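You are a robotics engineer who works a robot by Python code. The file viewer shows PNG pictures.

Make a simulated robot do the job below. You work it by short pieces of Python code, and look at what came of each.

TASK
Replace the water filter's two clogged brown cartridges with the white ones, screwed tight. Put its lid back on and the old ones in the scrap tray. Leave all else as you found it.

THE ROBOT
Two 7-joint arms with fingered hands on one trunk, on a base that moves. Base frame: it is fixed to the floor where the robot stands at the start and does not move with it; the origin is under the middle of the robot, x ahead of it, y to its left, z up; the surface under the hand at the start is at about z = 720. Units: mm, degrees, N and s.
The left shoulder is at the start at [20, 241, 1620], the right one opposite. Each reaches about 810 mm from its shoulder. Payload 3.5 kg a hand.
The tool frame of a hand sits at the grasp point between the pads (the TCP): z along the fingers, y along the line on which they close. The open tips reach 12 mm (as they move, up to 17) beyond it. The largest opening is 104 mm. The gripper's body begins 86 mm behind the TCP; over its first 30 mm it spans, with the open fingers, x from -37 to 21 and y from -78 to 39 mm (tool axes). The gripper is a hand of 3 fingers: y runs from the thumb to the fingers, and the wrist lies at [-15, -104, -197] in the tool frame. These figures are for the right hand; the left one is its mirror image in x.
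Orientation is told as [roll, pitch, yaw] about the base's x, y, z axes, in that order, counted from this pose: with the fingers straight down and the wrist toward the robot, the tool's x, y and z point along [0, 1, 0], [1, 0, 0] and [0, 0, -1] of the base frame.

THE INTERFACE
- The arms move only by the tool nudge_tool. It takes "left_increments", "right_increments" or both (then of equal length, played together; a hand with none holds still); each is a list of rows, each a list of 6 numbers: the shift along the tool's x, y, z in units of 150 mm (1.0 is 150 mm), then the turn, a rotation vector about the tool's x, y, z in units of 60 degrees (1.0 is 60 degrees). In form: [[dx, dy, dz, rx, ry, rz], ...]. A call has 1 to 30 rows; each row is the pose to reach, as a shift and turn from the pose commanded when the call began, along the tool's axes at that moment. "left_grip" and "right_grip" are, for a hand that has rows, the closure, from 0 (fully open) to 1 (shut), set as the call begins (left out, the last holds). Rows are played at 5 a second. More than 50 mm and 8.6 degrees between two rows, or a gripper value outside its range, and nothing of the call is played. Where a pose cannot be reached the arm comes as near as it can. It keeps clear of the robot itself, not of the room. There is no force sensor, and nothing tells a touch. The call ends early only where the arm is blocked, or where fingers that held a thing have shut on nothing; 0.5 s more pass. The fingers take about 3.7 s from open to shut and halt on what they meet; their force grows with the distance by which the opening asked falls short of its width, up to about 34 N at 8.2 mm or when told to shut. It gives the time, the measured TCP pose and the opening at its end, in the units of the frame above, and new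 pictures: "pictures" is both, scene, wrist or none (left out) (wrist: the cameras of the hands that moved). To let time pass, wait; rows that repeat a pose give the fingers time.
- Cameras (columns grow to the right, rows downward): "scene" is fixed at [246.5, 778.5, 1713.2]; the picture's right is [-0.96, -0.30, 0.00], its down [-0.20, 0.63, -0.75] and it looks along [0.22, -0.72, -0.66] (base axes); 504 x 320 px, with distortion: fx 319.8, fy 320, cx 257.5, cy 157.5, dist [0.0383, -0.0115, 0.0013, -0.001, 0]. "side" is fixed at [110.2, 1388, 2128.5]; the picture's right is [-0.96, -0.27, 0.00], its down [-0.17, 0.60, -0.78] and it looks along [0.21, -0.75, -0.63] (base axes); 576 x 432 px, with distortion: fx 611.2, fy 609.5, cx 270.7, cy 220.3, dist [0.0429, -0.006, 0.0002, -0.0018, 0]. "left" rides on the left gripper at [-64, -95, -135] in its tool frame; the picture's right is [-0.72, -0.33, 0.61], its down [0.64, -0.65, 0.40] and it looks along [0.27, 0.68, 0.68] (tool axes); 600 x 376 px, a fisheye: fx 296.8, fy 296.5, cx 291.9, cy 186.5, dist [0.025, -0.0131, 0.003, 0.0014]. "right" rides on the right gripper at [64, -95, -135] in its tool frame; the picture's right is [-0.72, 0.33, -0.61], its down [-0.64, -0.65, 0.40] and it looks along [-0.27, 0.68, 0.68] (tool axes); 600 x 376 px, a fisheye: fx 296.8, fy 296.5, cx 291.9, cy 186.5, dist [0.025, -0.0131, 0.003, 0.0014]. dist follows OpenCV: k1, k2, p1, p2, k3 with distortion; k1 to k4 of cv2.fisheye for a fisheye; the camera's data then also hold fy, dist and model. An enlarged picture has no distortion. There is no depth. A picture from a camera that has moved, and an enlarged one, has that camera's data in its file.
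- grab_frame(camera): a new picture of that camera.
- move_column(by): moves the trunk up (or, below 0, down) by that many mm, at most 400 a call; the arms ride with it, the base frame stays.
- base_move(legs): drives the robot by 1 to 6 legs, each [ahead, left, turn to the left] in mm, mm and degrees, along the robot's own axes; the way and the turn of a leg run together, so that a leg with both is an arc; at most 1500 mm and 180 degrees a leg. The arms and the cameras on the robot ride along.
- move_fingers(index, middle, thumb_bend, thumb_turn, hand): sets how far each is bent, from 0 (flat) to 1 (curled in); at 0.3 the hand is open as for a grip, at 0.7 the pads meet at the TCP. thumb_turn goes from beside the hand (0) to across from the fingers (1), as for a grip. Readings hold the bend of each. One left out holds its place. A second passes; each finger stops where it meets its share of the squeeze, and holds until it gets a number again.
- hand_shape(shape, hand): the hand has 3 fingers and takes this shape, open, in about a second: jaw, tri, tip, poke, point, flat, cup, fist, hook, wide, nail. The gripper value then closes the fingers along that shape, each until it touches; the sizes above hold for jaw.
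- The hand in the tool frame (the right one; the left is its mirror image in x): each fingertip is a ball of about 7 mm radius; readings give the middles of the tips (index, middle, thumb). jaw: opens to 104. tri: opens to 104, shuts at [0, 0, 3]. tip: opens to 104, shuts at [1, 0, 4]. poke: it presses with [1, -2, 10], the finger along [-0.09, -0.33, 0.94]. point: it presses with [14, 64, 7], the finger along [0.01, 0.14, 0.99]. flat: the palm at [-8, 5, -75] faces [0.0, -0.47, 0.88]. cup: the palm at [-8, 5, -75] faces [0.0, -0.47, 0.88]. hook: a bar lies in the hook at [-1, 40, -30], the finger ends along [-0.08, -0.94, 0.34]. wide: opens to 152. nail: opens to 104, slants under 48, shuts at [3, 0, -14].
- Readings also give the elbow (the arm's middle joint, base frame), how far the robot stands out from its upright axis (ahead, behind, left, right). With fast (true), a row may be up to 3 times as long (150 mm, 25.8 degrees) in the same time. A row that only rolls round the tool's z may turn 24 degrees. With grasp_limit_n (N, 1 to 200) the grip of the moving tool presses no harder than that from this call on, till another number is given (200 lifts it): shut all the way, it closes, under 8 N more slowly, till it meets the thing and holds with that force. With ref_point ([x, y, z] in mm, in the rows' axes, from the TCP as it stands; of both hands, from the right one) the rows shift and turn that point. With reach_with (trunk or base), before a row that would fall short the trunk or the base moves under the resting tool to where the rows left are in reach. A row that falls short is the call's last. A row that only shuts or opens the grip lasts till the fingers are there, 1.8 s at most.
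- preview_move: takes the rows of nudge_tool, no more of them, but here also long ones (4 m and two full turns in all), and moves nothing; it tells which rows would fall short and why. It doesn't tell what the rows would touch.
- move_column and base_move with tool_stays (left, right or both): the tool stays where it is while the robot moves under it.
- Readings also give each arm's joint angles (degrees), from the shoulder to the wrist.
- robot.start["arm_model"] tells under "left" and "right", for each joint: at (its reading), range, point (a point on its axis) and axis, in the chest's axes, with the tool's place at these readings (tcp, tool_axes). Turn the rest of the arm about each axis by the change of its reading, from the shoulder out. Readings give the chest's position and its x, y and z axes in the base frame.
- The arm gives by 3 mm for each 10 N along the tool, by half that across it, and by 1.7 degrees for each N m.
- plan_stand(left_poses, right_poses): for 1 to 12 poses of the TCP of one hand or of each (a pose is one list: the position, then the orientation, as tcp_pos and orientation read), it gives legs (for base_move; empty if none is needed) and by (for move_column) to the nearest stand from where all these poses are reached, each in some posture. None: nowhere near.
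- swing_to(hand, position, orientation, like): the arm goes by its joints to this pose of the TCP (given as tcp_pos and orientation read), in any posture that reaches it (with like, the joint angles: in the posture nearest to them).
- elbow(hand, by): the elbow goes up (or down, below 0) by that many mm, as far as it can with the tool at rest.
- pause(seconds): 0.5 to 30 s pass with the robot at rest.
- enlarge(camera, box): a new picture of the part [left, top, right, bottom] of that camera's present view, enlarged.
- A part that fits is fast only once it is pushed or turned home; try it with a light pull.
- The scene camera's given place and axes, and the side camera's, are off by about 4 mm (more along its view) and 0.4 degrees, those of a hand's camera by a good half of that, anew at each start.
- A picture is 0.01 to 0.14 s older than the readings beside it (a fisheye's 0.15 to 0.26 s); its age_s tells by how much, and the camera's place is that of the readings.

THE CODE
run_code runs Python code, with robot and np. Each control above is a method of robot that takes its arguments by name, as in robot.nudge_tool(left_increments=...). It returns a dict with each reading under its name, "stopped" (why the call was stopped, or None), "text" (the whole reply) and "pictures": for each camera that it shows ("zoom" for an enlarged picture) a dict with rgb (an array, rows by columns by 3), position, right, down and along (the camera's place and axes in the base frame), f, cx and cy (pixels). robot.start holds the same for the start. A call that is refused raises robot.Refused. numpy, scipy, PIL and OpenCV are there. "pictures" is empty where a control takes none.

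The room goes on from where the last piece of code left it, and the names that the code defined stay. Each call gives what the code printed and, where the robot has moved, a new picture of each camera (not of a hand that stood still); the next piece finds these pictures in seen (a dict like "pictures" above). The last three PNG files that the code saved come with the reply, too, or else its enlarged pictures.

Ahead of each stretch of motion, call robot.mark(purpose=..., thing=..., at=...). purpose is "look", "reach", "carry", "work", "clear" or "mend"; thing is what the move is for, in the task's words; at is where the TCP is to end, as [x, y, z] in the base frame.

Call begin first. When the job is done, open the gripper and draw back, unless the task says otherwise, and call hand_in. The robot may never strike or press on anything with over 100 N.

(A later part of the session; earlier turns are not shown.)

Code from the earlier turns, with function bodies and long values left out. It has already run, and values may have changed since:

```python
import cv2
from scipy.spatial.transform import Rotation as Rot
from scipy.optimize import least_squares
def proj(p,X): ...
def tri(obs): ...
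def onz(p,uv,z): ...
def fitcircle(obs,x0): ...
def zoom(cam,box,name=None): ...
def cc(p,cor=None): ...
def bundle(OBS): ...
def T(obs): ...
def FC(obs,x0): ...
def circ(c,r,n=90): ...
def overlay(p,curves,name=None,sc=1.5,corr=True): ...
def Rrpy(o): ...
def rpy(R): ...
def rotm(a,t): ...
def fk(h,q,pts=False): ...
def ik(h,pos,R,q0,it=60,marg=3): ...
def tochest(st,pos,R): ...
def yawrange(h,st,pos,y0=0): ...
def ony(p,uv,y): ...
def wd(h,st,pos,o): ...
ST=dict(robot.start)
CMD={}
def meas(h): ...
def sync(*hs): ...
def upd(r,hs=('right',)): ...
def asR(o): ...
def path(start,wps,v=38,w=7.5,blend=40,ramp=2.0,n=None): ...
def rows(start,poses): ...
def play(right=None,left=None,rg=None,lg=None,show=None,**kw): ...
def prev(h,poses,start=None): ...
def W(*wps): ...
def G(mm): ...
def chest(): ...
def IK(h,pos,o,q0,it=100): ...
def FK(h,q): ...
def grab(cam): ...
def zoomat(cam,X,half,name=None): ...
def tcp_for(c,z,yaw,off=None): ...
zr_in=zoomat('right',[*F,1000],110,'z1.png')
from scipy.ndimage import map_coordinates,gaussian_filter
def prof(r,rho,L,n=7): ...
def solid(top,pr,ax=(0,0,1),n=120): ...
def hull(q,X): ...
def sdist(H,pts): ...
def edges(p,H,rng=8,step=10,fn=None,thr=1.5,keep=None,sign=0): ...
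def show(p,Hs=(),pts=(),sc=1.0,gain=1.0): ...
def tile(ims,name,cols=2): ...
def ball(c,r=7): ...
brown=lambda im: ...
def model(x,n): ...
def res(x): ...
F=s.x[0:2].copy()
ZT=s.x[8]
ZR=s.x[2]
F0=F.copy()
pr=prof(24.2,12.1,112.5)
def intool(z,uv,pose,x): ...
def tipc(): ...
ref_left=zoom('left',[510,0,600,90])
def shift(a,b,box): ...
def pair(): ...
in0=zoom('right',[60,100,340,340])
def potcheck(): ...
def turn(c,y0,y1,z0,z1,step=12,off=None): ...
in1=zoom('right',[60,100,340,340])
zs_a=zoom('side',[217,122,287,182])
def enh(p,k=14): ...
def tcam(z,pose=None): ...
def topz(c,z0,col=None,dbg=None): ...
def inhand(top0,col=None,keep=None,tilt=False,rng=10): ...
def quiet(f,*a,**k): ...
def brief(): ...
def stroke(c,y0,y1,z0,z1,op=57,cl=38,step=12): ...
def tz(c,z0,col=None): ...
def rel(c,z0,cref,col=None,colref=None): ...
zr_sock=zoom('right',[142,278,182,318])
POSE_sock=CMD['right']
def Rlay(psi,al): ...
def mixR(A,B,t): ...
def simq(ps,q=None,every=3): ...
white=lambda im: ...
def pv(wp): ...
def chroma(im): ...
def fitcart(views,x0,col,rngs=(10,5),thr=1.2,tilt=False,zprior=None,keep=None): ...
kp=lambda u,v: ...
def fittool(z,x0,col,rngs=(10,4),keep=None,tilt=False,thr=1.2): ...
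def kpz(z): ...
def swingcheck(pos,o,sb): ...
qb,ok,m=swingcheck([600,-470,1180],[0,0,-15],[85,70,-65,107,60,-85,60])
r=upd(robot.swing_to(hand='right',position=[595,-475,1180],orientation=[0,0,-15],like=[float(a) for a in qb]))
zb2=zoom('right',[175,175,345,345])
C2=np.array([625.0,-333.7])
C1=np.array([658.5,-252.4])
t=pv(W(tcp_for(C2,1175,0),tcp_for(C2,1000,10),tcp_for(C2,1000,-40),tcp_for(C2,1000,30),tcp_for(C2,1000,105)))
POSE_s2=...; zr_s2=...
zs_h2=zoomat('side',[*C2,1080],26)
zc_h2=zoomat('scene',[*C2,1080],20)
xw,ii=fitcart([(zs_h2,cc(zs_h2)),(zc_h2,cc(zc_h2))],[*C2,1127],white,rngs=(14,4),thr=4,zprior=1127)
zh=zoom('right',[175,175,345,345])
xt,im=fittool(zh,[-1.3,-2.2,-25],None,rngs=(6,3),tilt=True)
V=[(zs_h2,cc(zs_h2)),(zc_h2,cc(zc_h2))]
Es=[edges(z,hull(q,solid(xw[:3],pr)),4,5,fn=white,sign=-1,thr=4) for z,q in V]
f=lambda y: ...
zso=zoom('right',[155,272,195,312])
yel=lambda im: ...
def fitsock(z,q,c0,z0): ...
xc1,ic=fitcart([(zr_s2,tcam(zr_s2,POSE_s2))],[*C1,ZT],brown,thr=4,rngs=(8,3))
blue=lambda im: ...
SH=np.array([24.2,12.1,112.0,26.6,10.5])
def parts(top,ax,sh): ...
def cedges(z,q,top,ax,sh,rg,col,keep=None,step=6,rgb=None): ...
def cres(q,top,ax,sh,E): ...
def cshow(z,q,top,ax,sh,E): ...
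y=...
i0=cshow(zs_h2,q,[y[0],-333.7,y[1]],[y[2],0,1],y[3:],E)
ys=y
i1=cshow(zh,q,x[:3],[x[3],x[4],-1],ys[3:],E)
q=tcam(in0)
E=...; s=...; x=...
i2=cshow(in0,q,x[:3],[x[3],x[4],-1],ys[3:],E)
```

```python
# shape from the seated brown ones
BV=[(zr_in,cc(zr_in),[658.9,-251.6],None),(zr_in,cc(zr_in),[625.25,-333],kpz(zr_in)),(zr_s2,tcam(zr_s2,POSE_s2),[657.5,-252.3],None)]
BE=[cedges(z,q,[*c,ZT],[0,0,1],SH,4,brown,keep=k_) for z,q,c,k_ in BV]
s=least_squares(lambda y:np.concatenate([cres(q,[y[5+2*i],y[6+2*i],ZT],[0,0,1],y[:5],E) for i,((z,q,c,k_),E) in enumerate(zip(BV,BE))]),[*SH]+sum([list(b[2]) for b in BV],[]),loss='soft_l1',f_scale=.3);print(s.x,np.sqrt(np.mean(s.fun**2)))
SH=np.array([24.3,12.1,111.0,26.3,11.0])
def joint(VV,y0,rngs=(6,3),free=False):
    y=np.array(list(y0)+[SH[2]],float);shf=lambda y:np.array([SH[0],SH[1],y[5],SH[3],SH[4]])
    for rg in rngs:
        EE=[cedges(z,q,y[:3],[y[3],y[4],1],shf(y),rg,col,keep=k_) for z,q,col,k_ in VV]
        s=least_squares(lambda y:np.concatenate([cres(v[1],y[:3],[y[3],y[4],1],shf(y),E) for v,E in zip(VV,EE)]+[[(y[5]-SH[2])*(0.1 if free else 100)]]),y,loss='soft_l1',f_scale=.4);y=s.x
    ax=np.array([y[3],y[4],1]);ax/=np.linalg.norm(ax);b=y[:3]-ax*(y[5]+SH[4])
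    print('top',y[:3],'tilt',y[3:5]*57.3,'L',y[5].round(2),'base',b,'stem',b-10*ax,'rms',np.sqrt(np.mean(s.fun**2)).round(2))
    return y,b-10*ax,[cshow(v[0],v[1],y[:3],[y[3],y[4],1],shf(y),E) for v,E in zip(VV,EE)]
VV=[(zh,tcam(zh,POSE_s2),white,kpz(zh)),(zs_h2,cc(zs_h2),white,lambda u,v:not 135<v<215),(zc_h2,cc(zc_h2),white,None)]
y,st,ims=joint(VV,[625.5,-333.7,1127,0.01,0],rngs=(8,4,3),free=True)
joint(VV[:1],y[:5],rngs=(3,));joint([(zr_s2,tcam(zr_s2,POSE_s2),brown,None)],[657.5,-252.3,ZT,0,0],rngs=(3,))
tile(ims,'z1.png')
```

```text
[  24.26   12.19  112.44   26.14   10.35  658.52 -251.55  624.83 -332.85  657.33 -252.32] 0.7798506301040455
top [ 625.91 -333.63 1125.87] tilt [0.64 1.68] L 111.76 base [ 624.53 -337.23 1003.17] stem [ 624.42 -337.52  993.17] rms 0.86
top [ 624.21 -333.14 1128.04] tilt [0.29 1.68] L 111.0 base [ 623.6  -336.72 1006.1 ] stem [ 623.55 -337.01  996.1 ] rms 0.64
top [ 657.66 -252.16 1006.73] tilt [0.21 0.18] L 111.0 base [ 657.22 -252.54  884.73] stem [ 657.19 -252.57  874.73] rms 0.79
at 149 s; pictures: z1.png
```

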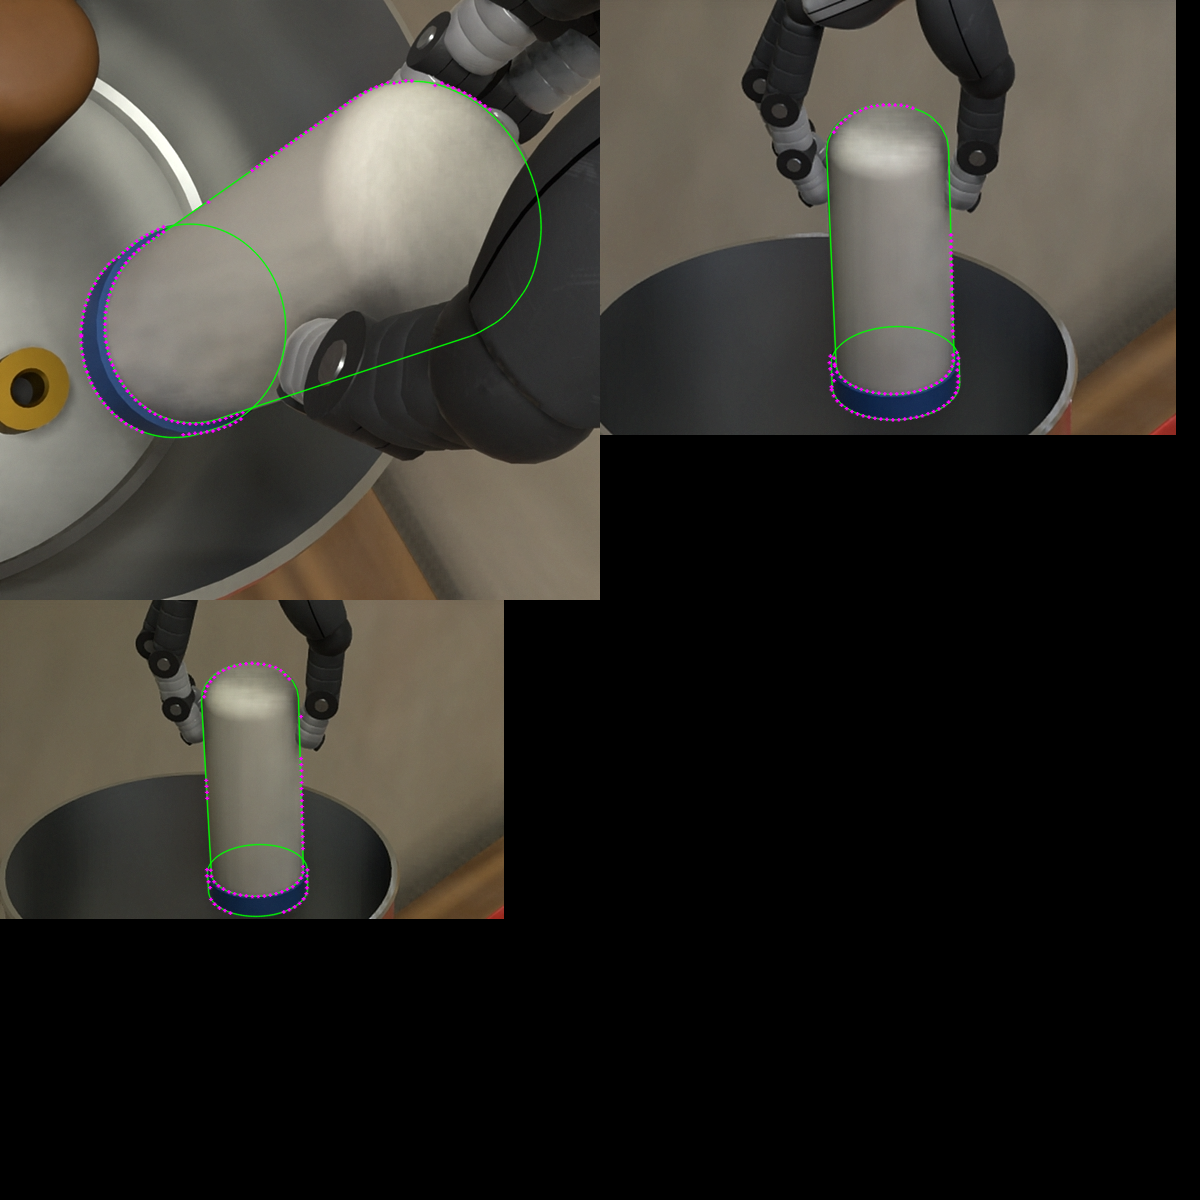

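```python
SH=np.array([24.26,12.15,112.2,26.2,10.6])
def setheld(y,pose):
    global HB_,HA_
    ax=np.array([y[3],y[4],1]);ax/=np.linalg.norm(ax);b=y[:3]-ax*(y[5]+SH[4])
    HB_=pose[1].T@(b-pose[0]);HA_=pose[1].T@ax;print('base in tool',HB_,'axis',HA_*57.3)
def held(c,zb,yaw):
    R=Rrpy([0,0,yaw]);a=R@HA_;w=np.cross(a,[0,0,1]);R=Rot.from_rotvec(w).as_matrix()@R
    return np.array([c[0],c[1],zb])-R@HB_,R
def fitrim(z,q,c0):
    x=np.array(c0,float);M=lambda x:circ([x[0],x[1],ZR],98.4,240)[:-1]
    for rg in (10,4):
        e=edges(z,hull(q,M(x)),rg,14,thr=3,fn=lambda im:im.mean(2),sign=1,keep=kpz(z))
        s=least_squares(lambda x:sdist(hull(q,M(x)),e),x,loss='cauchy');x=s.x
    return x,len(e),np.median(np.abs(s.fun)).round(2)
print('rim',fitrim(zr_s2,tcam(zr_s2,POSE_s2),F))
y_=y.copy();y_[:5]=[625.3,-333.5,1126.3,np.radians(.5),np.radians(1.68)];setheld(y_,POSE_s2)
SOCK=np.array([624.4,-334.2])
play(right=path(CMD['right'],[held(SOCK,960,8),held(SOCK,903,10)],v=18));pair()
def lowlook(cref,colref,c,ztop):
    pose=CMD['right'];zh=zoom('right',[175,175,345,345]);zz=zoomat('right',[*cref,940],85)
    y,st,im1=joint([(zh,tcam(zh,pose),white,kpz(zh))],[*c,ztop,0,0],rngs=(8,4,3))
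    y1,st1,im2=joint([(zz,tcam(zz,pose),colref,kpz(zz))],[*cref,ZT,0,0],rngs=(8,4,3))
    print('rim',fitrim(zz,tcam(zz,pose),F));tile(im1+im2,'z1.png');return y,st,y1,st1
y,st,y1,st1=lowlook(C1,brown,SOCK,1026)
print(topz(C1,ZT),topz(C2,1026,white,dbg='z2.png'))
```

```text
rim (array([ 640.97, -293.33]), 41, np.float64(0.19))
base in tool [ -4.81  -1.36 101.  ] axis [  1.63   0.64 -57.27]
t 150.8 stopped: None chest [106.3, -57.2, 1281.4]
  right [624.2, -332.5, 1003.8] [1.5, -0.6, 9.9] open 40.2 q [65.1, 65.4, -68.8, 106.7, 54.2, -57.1, 42.2] elb [305.7, -544.8, 1216.0]
   err right [-0.08 -0.24 -0.31] [-0.14  0.02 -0.09]
top [ 623.92 -334.23 1027.26] tilt [ 0.21 -0.35] L 112.2 base [ 623.47 -333.47  904.46] stem [ 623.44 -333.41  894.46] rms 0.69
top [ 657.07 -251.83 1006.92] tilt [-0.14  0.04] L 112.2 base [ 657.37 -251.91  884.12] stem [ 657.4  -251.92  874.12] rms 0.51
rim (array([ 641.43, -292.43]), 11, np.float64(0.18))
[[1007.28, -0.51], [1007.32, -0.73]] [[1025.32, -0.41], [1025.19, -0.37]]
at 151 s; pictures: scene, right, side, z1.png, z2.png
```

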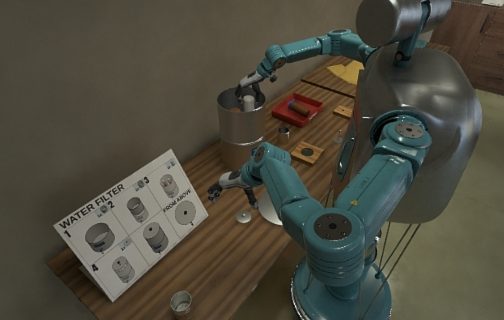

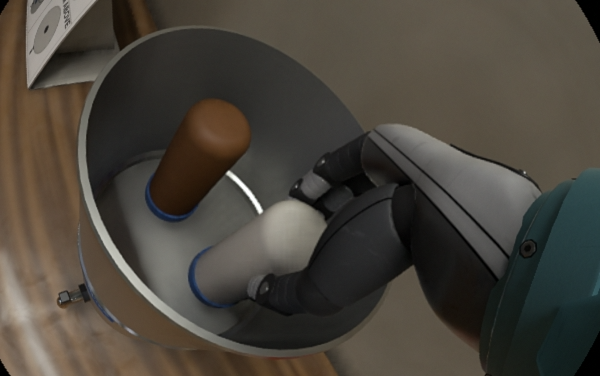

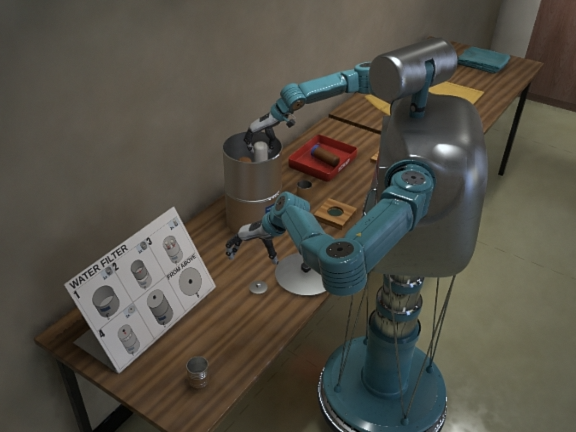

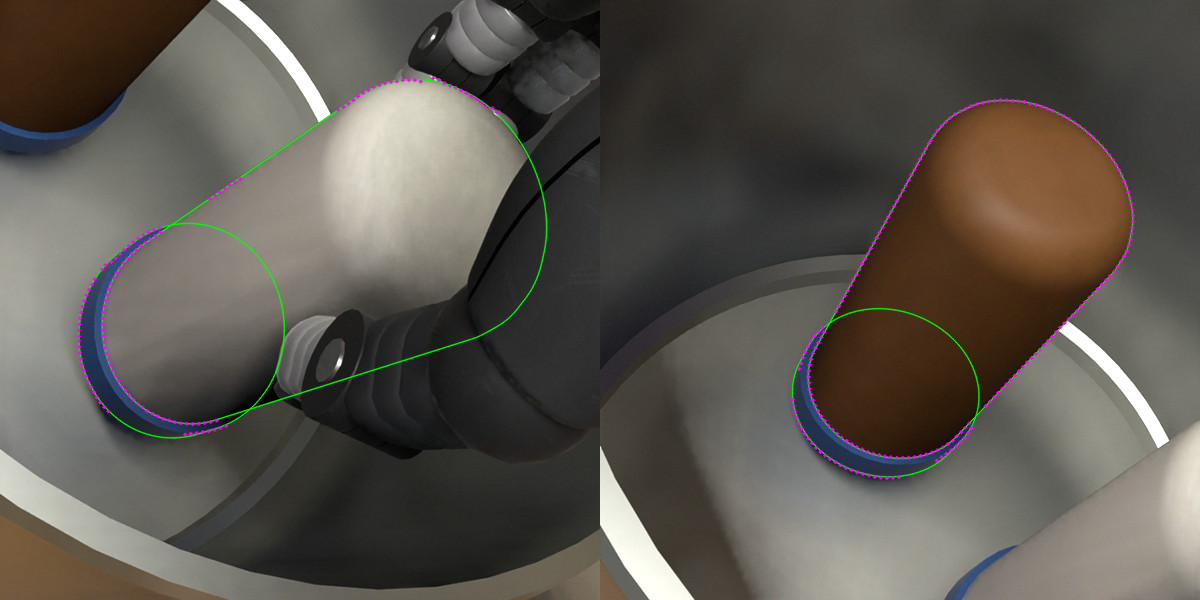

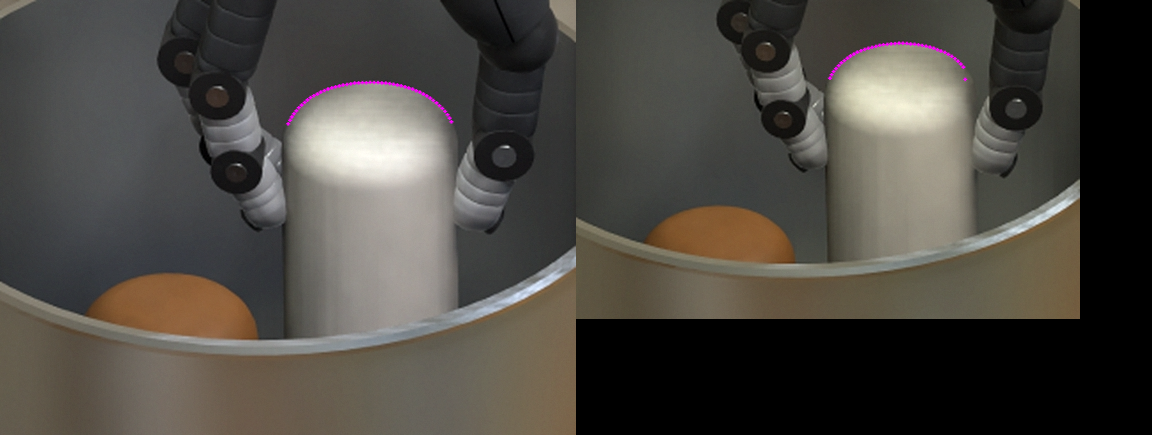

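```python
SOCK=np.array([624.7,-334.2])
play(right=[held(SOCK,z,10) for z in (900,897,894.5,893)]);brief()
y,st,y1,st1=lowlook(C1,brown,SOCK,1018)
zt,out=rel(C2,1017,C1,white);potcheck();
```

```text
t 151.8 stopped: None chest [106.3, -57.2, 1281.5]
  right [625.9, -331.6, 994.3] [1.5, -0.5, 9.8] open 40.7 q [64.1, 65.0, -69.1, 106.1, 53.2, -56.0, 42.6] elb [305.9, -543.9, 1211.9]
   err right [1.32 0.66 0.19] [-0.15  0.12 -0.19]
t 151.8 err [1.32 0.66 0.19] [-0.15  0.12 -0.19] open 40.7 tips [[5.8, 27.0, 3.9], [-10.4, 26.0, 3.1], [0.0, -30.0, 3.1]]
top [ 623.42 -334.29 1017.67] tilt [-0.59 -0.1 ] L 112.2 base [ 624.68 -334.08  894.88] stem [ 624.78 -334.06  884.88] rms 0.73
top [ 657.01 -252.45 1006.97] tilt [-0.23  0.05] L 112.2 base [ 657.5  -252.56  884.17] stem [ 657.54 -252.57  874.17] rms 0.49
rim (array([ 641.26, -293.28]), 10, np.float64(0.29))
   ref [[1007.29, -0.85], [1007.39, -1.1]] top [[1016.3, -0.32], [1016.16, -0.33]] out [9.01 8.77]
   filter shift px: tap (0, 0, 0.99) rim (3, -3, 0.98)
at 152 s; pictures: scene, right, side, z1.png, z2.png
```

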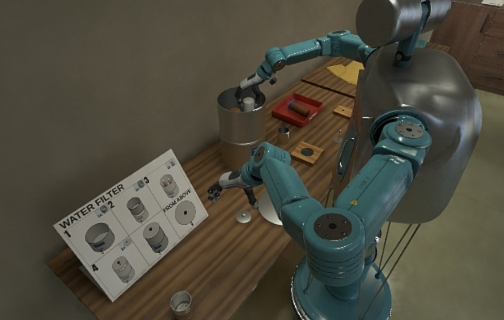

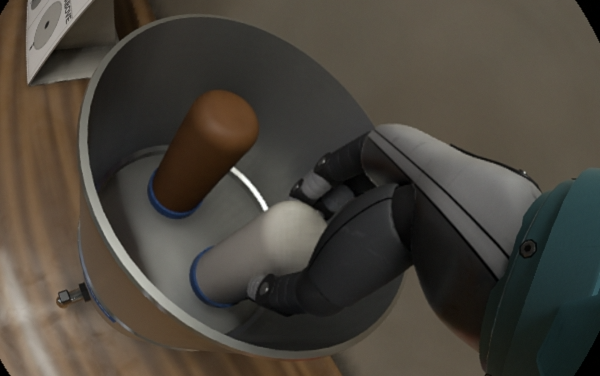

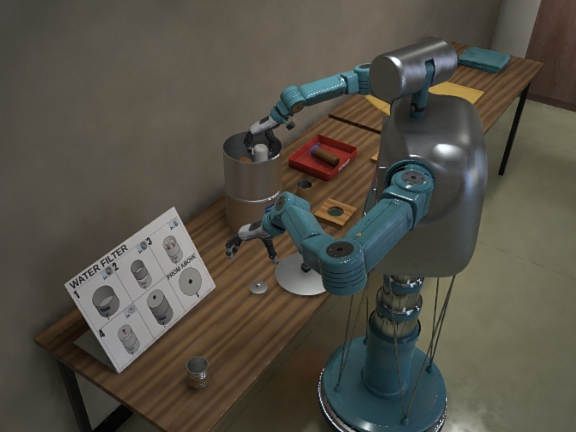

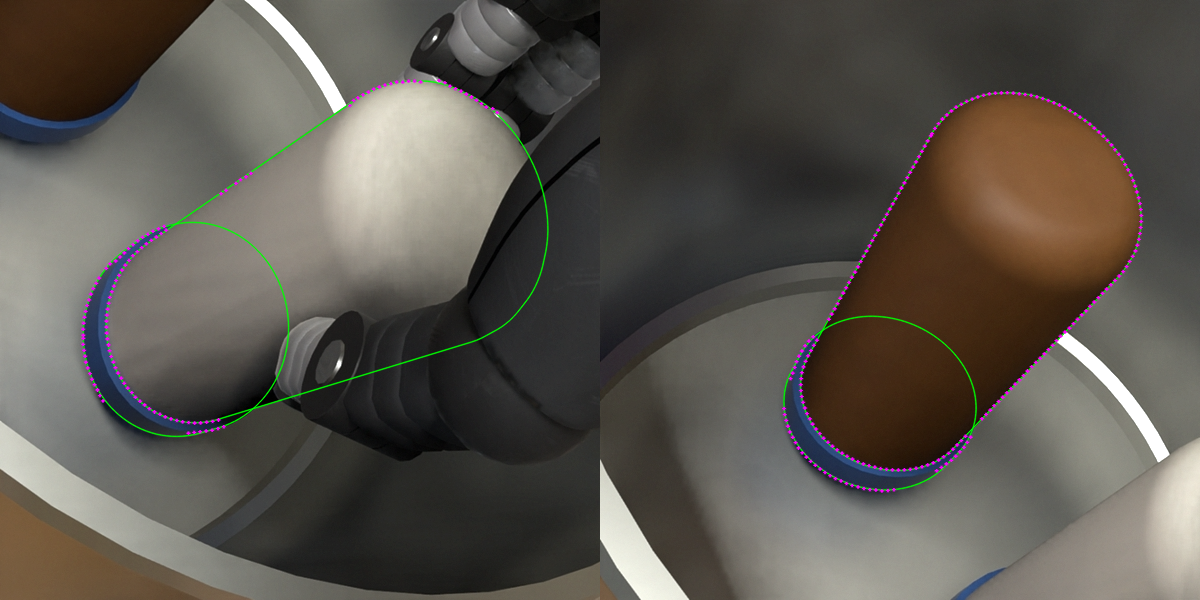

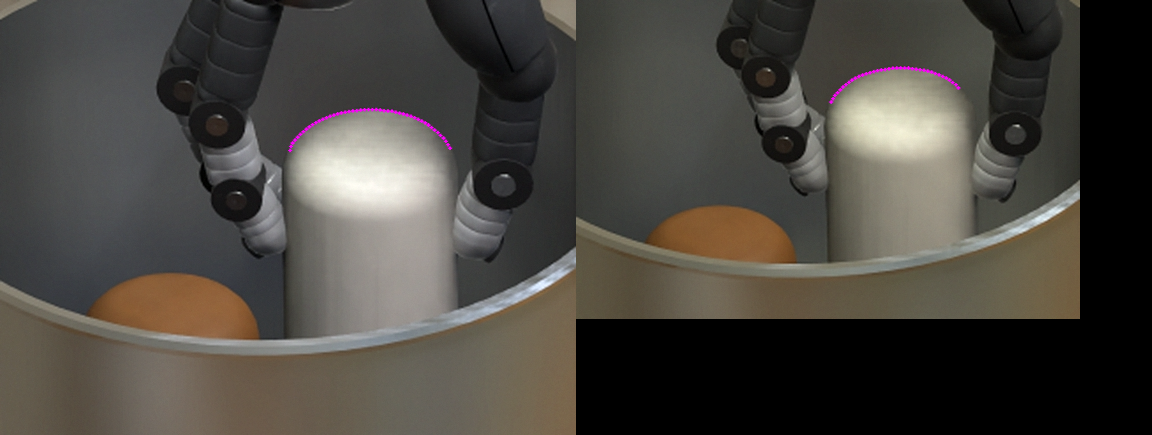

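```python
robot.mark(purpose='work',thing="first white cartridge",at=tcp_for(C2,988,-40)[0].tolist())
play(right=[held(SOCK,893-1.6*t,10-48*t) for t in (.1,.25,.42,.6,.77,.92,1)]);brief()
y,st,y1,st1=lowlook(C1,brown,SOCK,1017)
zt,o=rel(C2,1016,C1,white);potcheck();print('drop',o-out);out=o
```

```text
t 153.5 stopped: None chest [103.6, -56.2, 1281.2]
  right [626.4, -332.1, 993.8] [1.7, -0.6, -38.0] open 40.8 q [63.9, 51.8, -67.7, 106.7, 34.0, -93.2, 92.2] elb [350.5, -499.8, 1183.5]
   err right [0.33 0.71 1.29] [ 0.08 -0.01  0.01]
t 153.5 err [0.33 0.71 1.29] [ 0.08 -0.01  0.01] open 40.8 tips [[5.8, 27.0, 3.9], [-10.4, 26.0, 3.1], [0.0, -30.0, 3.1]]
top [ 623.09 -334.13 1016.73] tilt [-0.07  0.09] L 112.2 base [ 623.24 -334.33  893.93] stem [ 623.25 -334.34  883.93] rms 0.83
top [ 659.82 -254.54 1006.79] tilt [0.11 0.08] L 112.2 base [ 659.58 -254.71  884.  ] stem [ 659.56 -254.73  874.  ] rms 0.51
Traceback (most recent call last):
  File "code59", line 24, in lowlook
    print('rim',fitrim(zz,tcam(zz,pose),F));tile(im1+im2,'z1.png');return y,st,y1,st1
                ~~~~~~^^^^^^^^^^^^^^^^^^^^
  File "code59", line 14, in fitrim
    s=least_squares(lambda x:sdist(hull(q,M(x)),e),x,loss='cauchy');x=s.x
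  File "code59", line 14, in <lambda>
    s=least_squares(lambda x:sdist(hull(q,M(x)),e),x,loss='cauchy');x=s.x
                             ~~~~~^^^^^^^^^^^^^^^^
  File "code23", line 14, in sdist
    return (pts@n.T-(H*n).sum(1)).max(1)
            ~~~^~~~
ValueError: matmul: Input operand 1 has a mismatch in its core dimension 0, with gufunc signature (n?,k),(k,m?)->(n?,m?) (size 2 is different from 0)
at 154 s; pictures: scene, right, side, 392_zoom.png, 394_zoom.png
```

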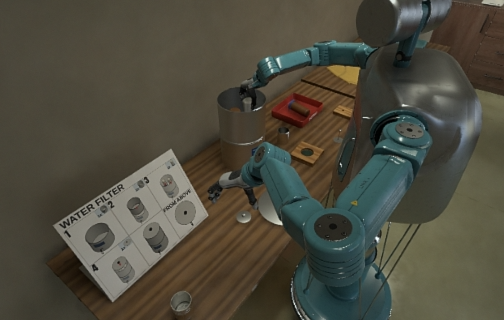

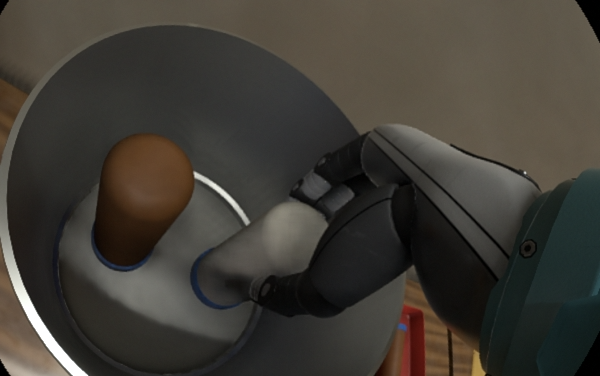

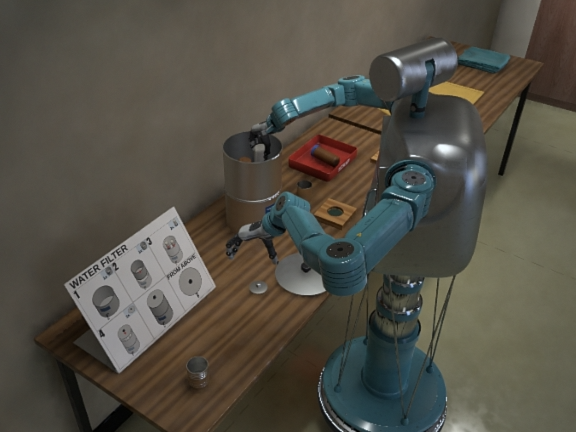

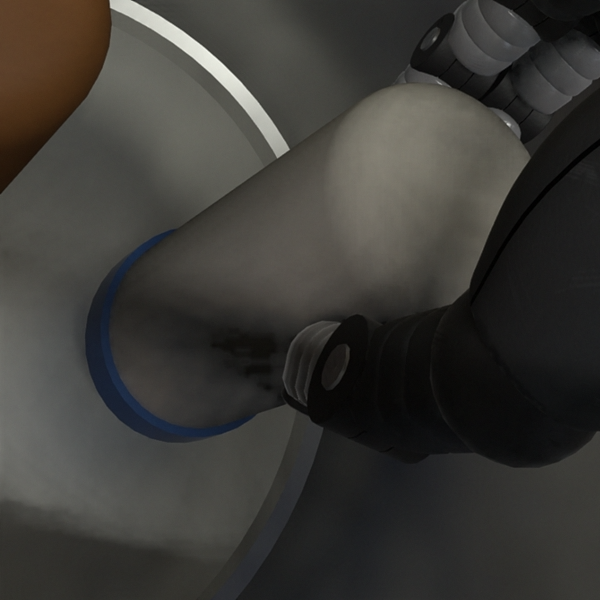

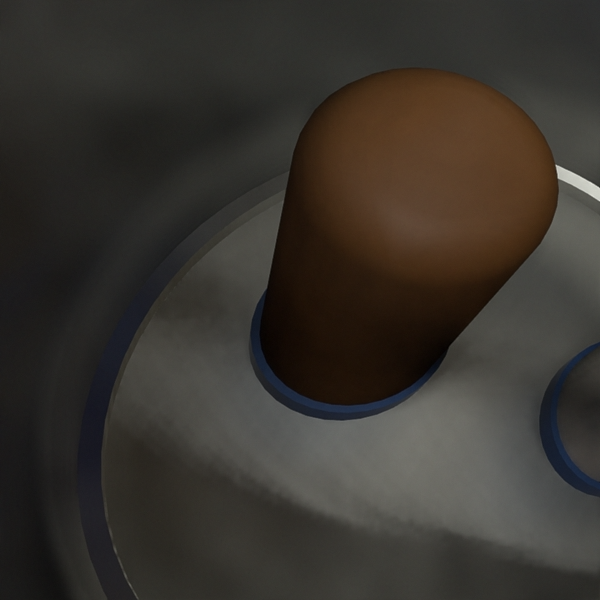

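```python
zt,o=rel(C2,1016,C1,white);zl=potcheck();print('drop',o-out)
g=grab('right');print(fitrim(g,tcam(g,CMD['right']),F),fitrim(g,cc(g),F),ST['robot x, y, heading'],ST['chest axes'],ST['left_tcp_pos'],ST['left_orientation'])
zs_c3=zoom('side',[217,122,287,182])
tile([show(ref_left,gain=1.5),show(zl,gain=1.5),show(zs_a,[hull(cc(zs_a),circ([*F0,ZR],98.4))],gain=1.8),show(zs_c3,[hull(cc(zs_c3),circ([*F0,ZR],98.4))],gain=1.8)],'z1.png')
```

```text
ref [[1007.27, -0.74], [1007.36, -0.99]] top [[1015.82, 0.2], [1015.74, 0.09]] out [8.55 8.38]
   filter shift px: tap (0, 0, 0.99) rim (4, -4, 0.97)
drop -0.4249999999999545
(array([ 641.59, -295.08]), 45, np.float64(0.37)) (array([ 642.42, -295.07]), 44, np.float64(0.14)) [78.4, -58.5, 4.8] [[0.9935, 0.0861, -0.0749], [-0.0863, 0.9963, -0.0003], [0.0746, 0.0067, 0.9972]] [477.9, 230.8, 1030.0] [0.0, 0.2, 0.1]
at 154 s; pictures: z2.png, z1.png
```

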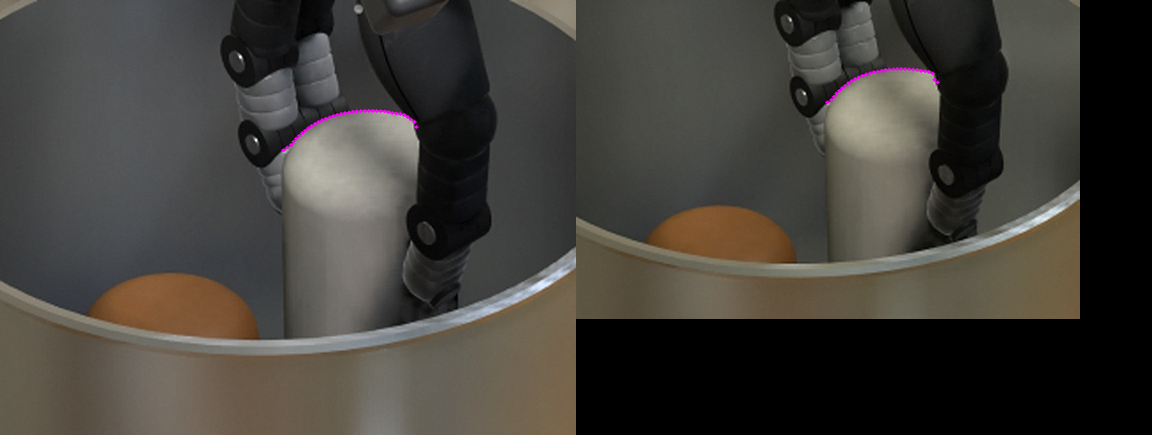

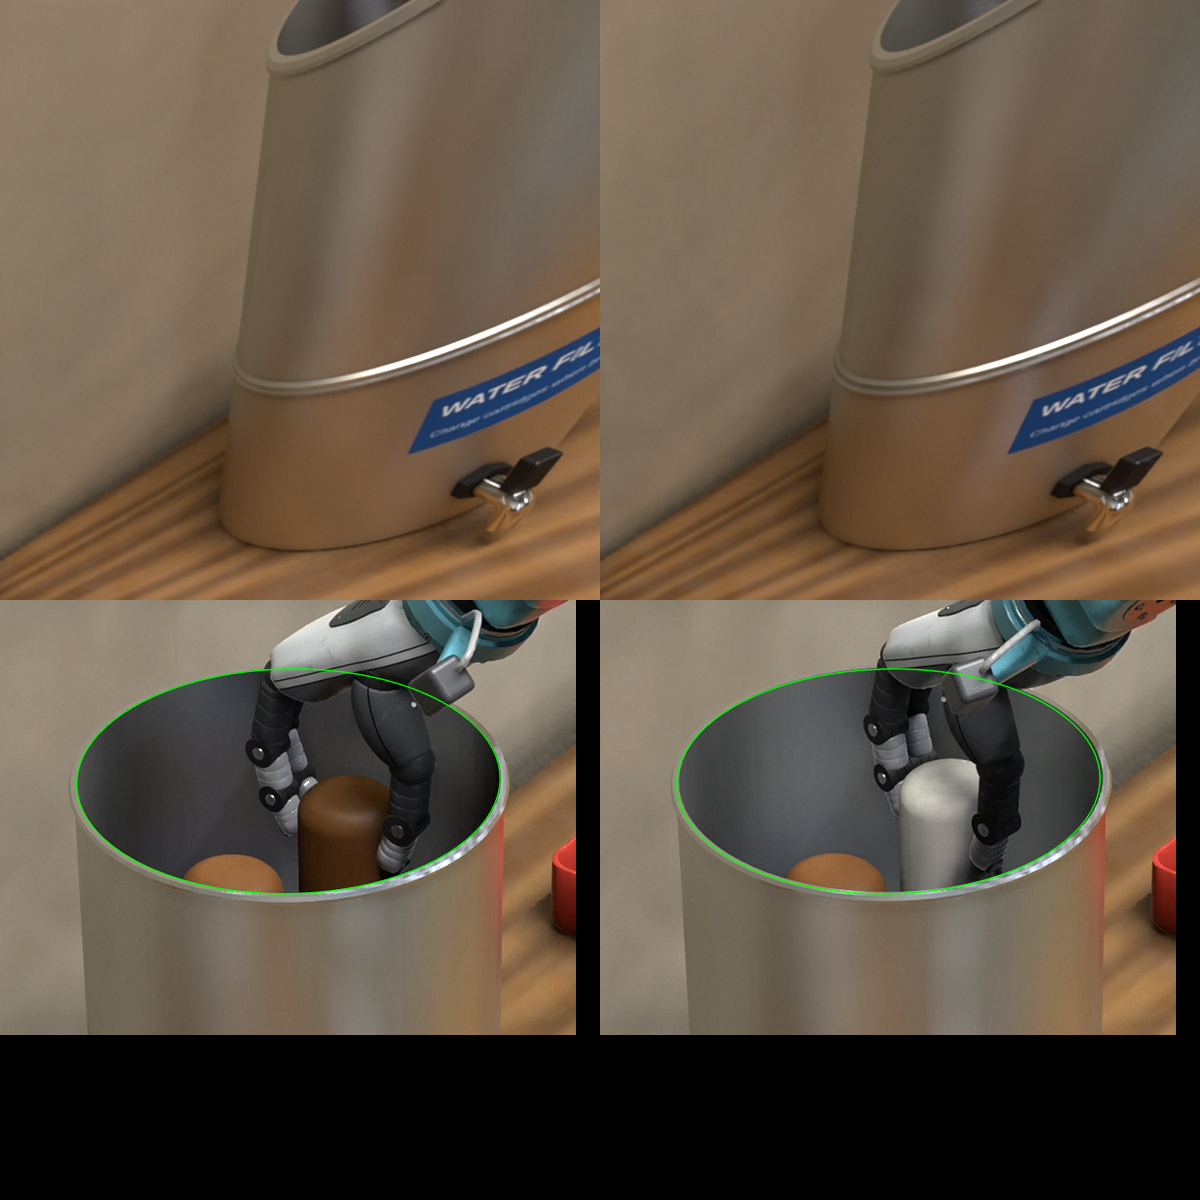

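```python
now=zoom('right',[60,100,340,340]);ims=[]
for z,pose,col,zt_ in ((in0,tcp_for([625.25,-333],990,-40),brown,ZT),(in1,tcp_for([625.25,-333],990.2,-20),brown,ZT),(now,CMD['right'],white,1016.5)):
    ya,sa,i1=joint([(z,tcam(z,pose),col,kpz(z))],[624,-334,zt_,0,0],rngs=(6,3,3));yb,sb,i2=joint([(z,tcam(z,pose),brown,kpz(z))],[658.5,-253.5,ZT,0,0],rngs=(10,4,3));print('  vec',sb-sa);ims+=i1
zh=zoom('right',[175,175,345,345]);ya,sa,i1=joint([(zh,tcam(zh,CMD['right']),None,kpz(zh))],[623.1,-334.1,1016.7,0,0],rngs=(5,3,3))
tile(ims+i1,'z1.png')
```

```text
top [ 625.35 -334.79 1006.44] tilt [ 0.26 -0.3 ] L 112.2 base [ 624.79 -334.14  883.64] stem [ 624.75 -334.08  873.64] rms 0.57
top [ 657.79 -251.95 1008.27] tilt [-0.18  0.1 ] L 112.2 base [ 658.18 -252.16  885.47] stem [ 658.21 -252.18  875.47] rms 0.78
  vec [33.47 81.91  1.83]
top [ 625.52 -334.99 1006.01] tilt [ 0.41 -0.22] L 112.2 base [ 624.63 -334.52  883.21] stem [ 624.56 -334.48  873.21] rms 0.58
top [ 656.18 -251.8  1007.84] tilt [-0.22  0.14] L 112.2 base [ 656.64 -252.1   885.04] stem [ 656.68 -252.12  875.04] rms 0.6
  vec [32.11 82.36  1.83]
top [ 623.5  -334.93 1015.94] tilt [ 0.04 -0.18] L 112.2 base [ 623.4  -334.55  893.14] stem [ 623.4  -334.51  883.14] rms 0.81
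top [ 659.99 -254.57 1006.55] tilt [0.11 0.08] L 112.2 base [ 659.75 -254.73  883.75] stem [ 659.73 -254.75  873.75] rms 0.58
  vec [36.33 79.77 -9.39]
top [ 622.92 -332.83 1017.19] tilt [-0.15  0.69] L 112.2 base [ 623.23 -334.31  894.4 ] stem [ 623.26 -334.43  884.4 ] rms 0.74
at 154 s; pictures: z1.png
```

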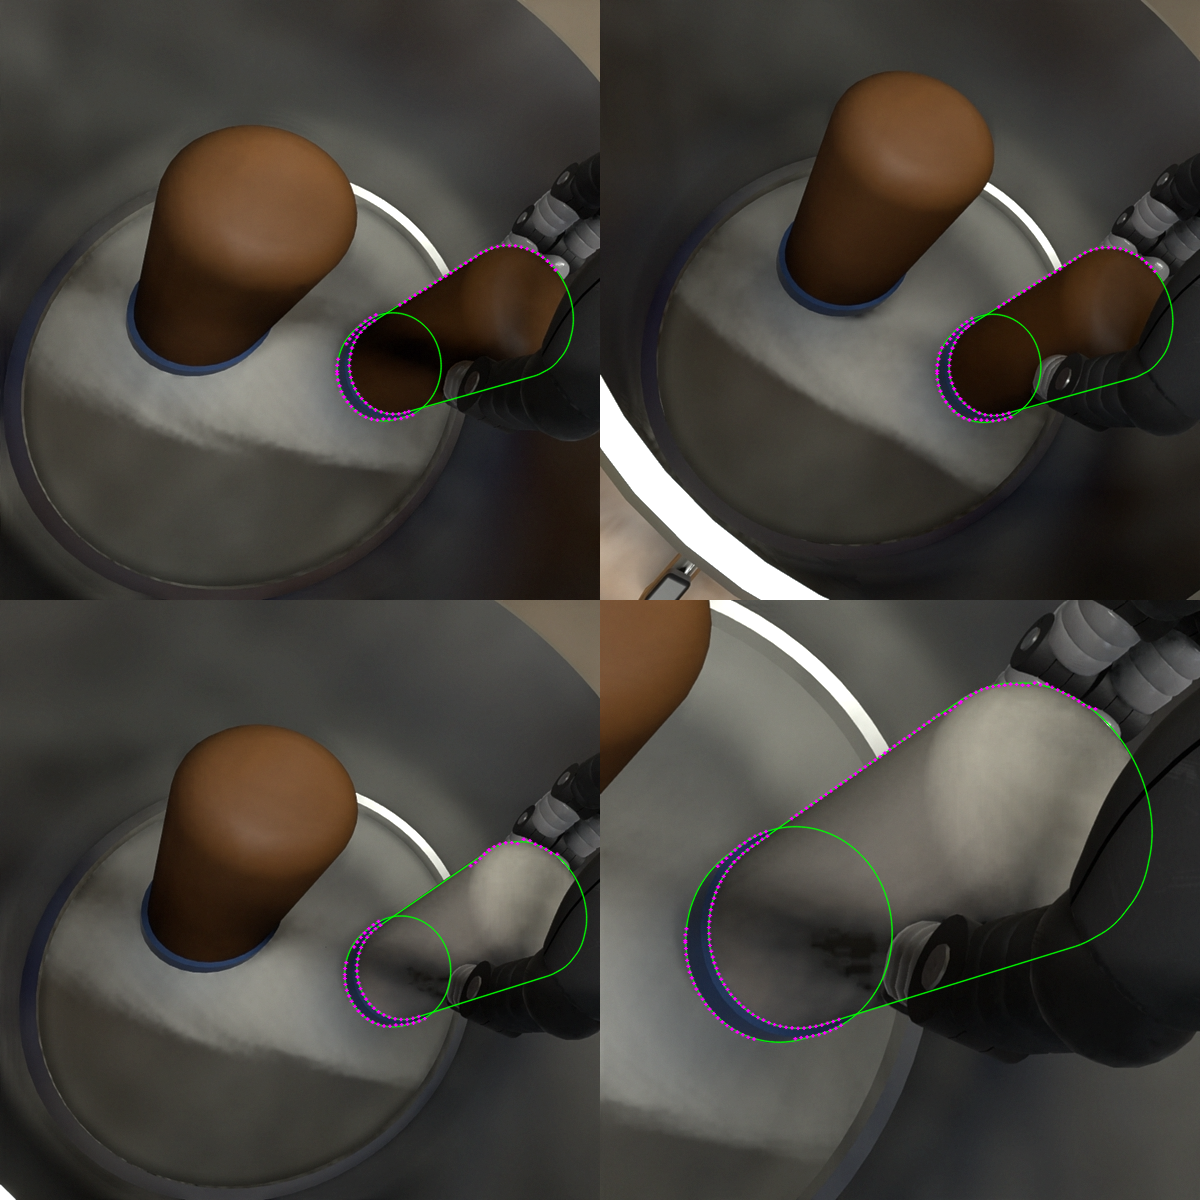

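```python
play(right=[CMD['right']],rg=G(55))
zt,o=rel(C2,1016,C1,white);print('drop',o-out);out=o
now=zoom('right',[60,100,340,340]);pose=CMD['right']
ya,sa,i1=joint([(now,tcam(now,pose),white,kpz(now))],[624,-334,1016,0,0],rngs=(6,3,3));yb,sb,i2=joint([(now,tcam(now,pose),brown,kpz(now))],[658.5,-252.5,ZT,0,0],rngs=(10,4,3));print('  vec',sb-sa)
tile(i1+i2,'z1.png')
```

```text
t 154.8 stopped: None chest [104.0, -56.5, 1281.2]
  right [626.2, -333.7, 992.4] [1.8, -0.8, -37.9] open 54.1 q [63.8, 51.7, -67.8, 106.4, 33.9, -93.0, 92.1] elb [350.8, -500.1, 1185.7]
   err right [ 0.13 -0.89 -0.11] [ 0.04 -0.23  0.11]
   ref [[1007.29, -0.79], [1007.34, -1.04]] top [[1015.8, 0.09], [1015.71, 0.14]] out [8.51 8.37]
drop -0.44999999999998863
top [ 622.47 -334.21 1016.24] tilt [-0.16  0.14] L 112.2 base [ 622.82 -334.5   893.44] stem [ 622.85 -334.53  883.44] rms 0.73
top [ 655.81 -252.64 1007.65] tilt [0.05 0.14] L 112.2 base [ 655.71 -252.95  884.85] stem [ 655.7  -252.97  874.85] rms 0.61
  vec [32.85 81.55 -8.59]
at 155 s; pictures: scene, right, side, z2.png, z1.png
```

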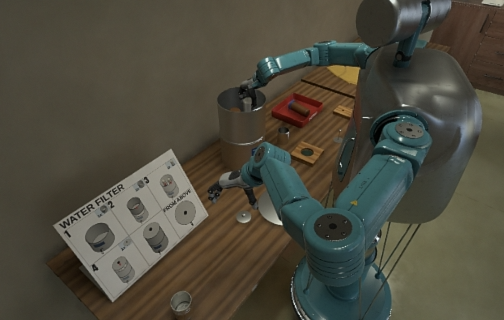

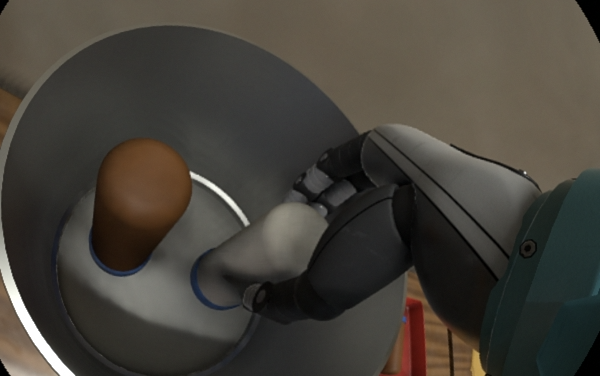

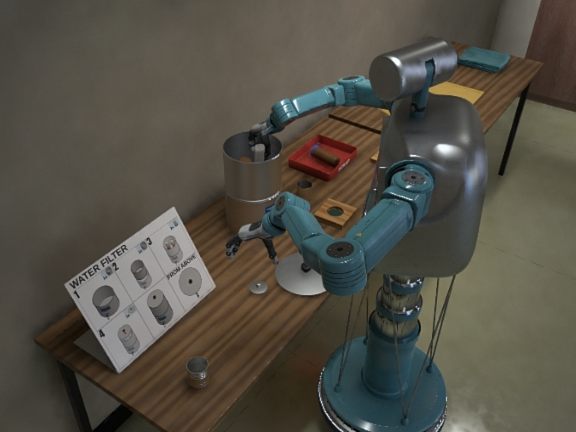

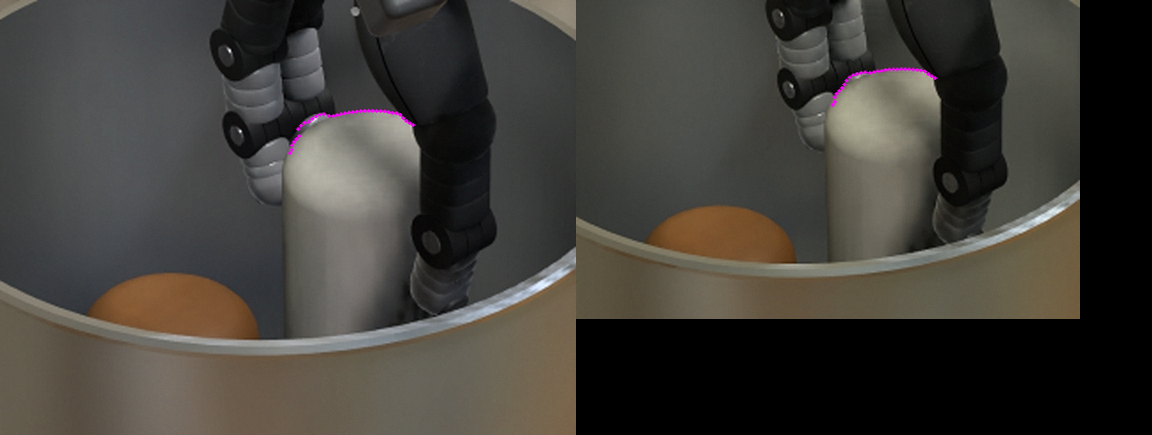

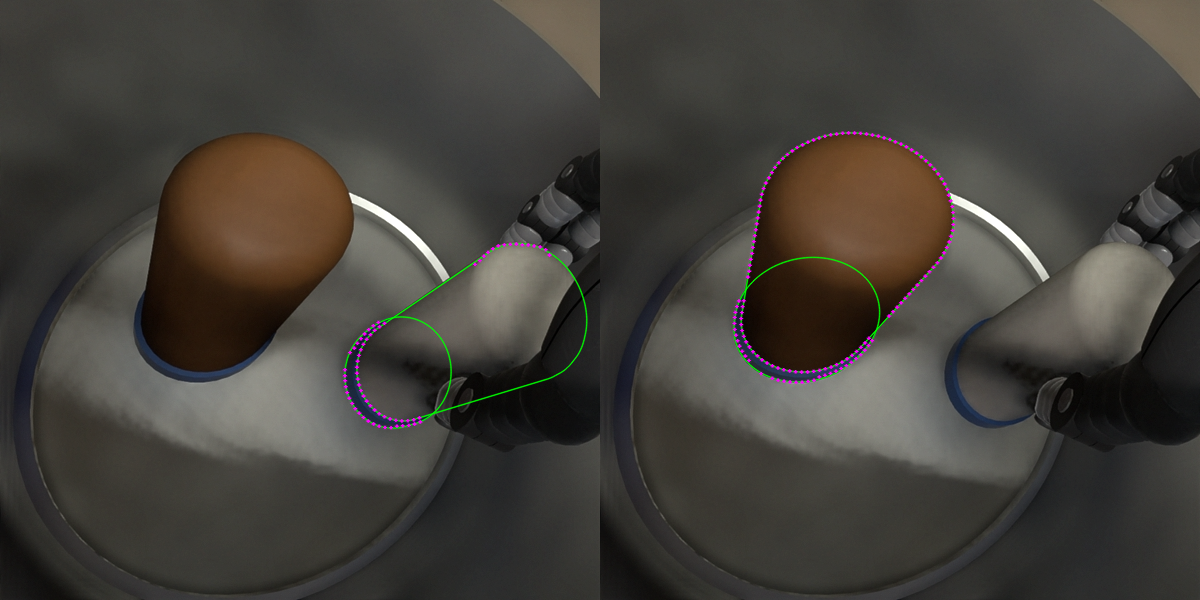

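```python
C2c=np.array([624.3,-333.6])
def back(c,y0,z0):
    ycur=rpy(CMD['right'][1])[2];zc=CMD['right'][0][2];ps=turn(c,ycur,y0,zc,z0,step=17)
    p0,R0_=tcp_for(c,zc,ycur);dp=CMD['right'][0]-p0;dr=Rot.from_matrix(R0_.T@CMD['right'][1]).as_rotvec()
    if np.degrees(np.linalg.norm(dr))>.2:
        sgn=np.sign(y0-ycur);ps=[tcp_for(c,zc,ycur+6*sgn)]+turn(c,ycur+6*sgn,y0,zc,z0,step=17)
    return ps
def stroke(c,y0,y1,z0,z1,op=55,cl=38,step=13,opened=False):
    if not opened: quiet(play,right=[CMD['right']],rg=G(op))
    quiet(play,right=back(c,y0,z0))
    quiet(play,right=[CMD['right']],rg=G(cl))
    quiet(play,right=turn(c,y0,y1,z0,z1,step=step));brief()
for i in range(6):
    zg=ZT+out-18.5
    stroke(C2c,105,-40,zg,zg-1.7,opened=(i==0))
    zt,o=rel(C2,ZT+out-1.2,C1,white);potcheck();d=o-out;out=o;print('   drop',d)
    if abs(d+1.21)>.3: break
```

```text
t 161.8 err [-0.19 -0.66  0.04] [ 0.23 -0.19  0.1 ] open 40.8 tips [[6.5, 27.1, 3.6], [-11.2, 26.2, 3.9], [0.6, -29.6, 2.9]]
   ref [[1007.31, -0.79], [1007.38, -1.01]] top [[1014.71, -0.0], [1014.58, 0.14]] out [7.4 7.2]
   filter shift px: tap (1, -1, 0.99) rim (5, -6, 0.96)
   drop -1.1399999999999295
t 170.2 err [-0.69  0.74  1.38] [-0.05 -0.22 -0.2 ] open 40.4 tips [[5.3, 27.3, 4.0], [-10.7, 26.8, 4.0], [1.3, -30.1, 2.6]]
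   ref [[1007.43, -0.84], [1007.5, -1.08]] top [[1013.6, 0.05], [1013.52, 0.04]] out [6.17 6.02]
   filter shift px: tap (0, 0, 0.99) rim (5, -5, 0.96)
   drop -1.205000000000041
t 178.2 err [-0.09  0.74  0.19] [ 0.02 -0.28  0.  ] open 40.7 tips [[6.1, 27.3, 4.1], [-10.8, 27.4, 4.2], [1.0, -29.2, 2.9]]
   ref [[1007.42, -0.88], [1007.5, -1.08]] top [[1012.44, -0.04], [1012.31, 0.04]] out [5.02 4.81]
   filter shift px: tap (1, -1, 0.99) rim (6, -6, 0.95)
   drop -1.1800000000000068
t 186.4 err [0.11 0.34 0.27] [ 0.21  0.09 -0.2 ] open 41.9 tips [[5.6, 26.8, 4.2], [-10.8, 28.4, 3.0], [1.0, -29.1, 3.1]]
   ref [[1007.48, -0.93], [1007.54, -1.13]] top [[1011.28, 0.01], [1011.13, 0.08]] out [3.8  3.59]
   filter shift px: tap (1, -1, 0.99) rim (6, -7, 0.96)
   drop -1.2200000000000273
t 194.6 err [-0.69  0.54  0.19] [ 0.31 -0.26  0.1 ] open 39.7 tips [[7.3, 26.8, 4.5], [-11.1, 27.1, 4.2], [0.7, -29.2, 3.1]]
   ref [[1007.53, -0.93], [1007.6, -1.19]] top [[1010.12, -0.03], [1010.0, 0.01]] out [2.59 2.4 ]
   filter shift px: tap (1, -1, 0.99) rim (6, -7, 0.95)
   drop -1.1999999999999886
t 202.8 err [ 0.01 -0.46  0.39] [-0.13 -0.15 -0.1 ] open 39.7 tips [[5.8, 26.8, 4.0], [-10.9, 26.8, 3.3], [0.7, -30.4, 2.9]]
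   ref [[1007.55, -0.93], [1007.63, -1.2]] top [[1008.95, -0.01], [1008.88, -0.04]] out [1.4  1.25]
   filter shift px: tap (1, -1, 0.99) rim (6, -6, 0.95)
   drop -1.169999999999959
at 203 s; pictures: scene, right, side, z2.png
```

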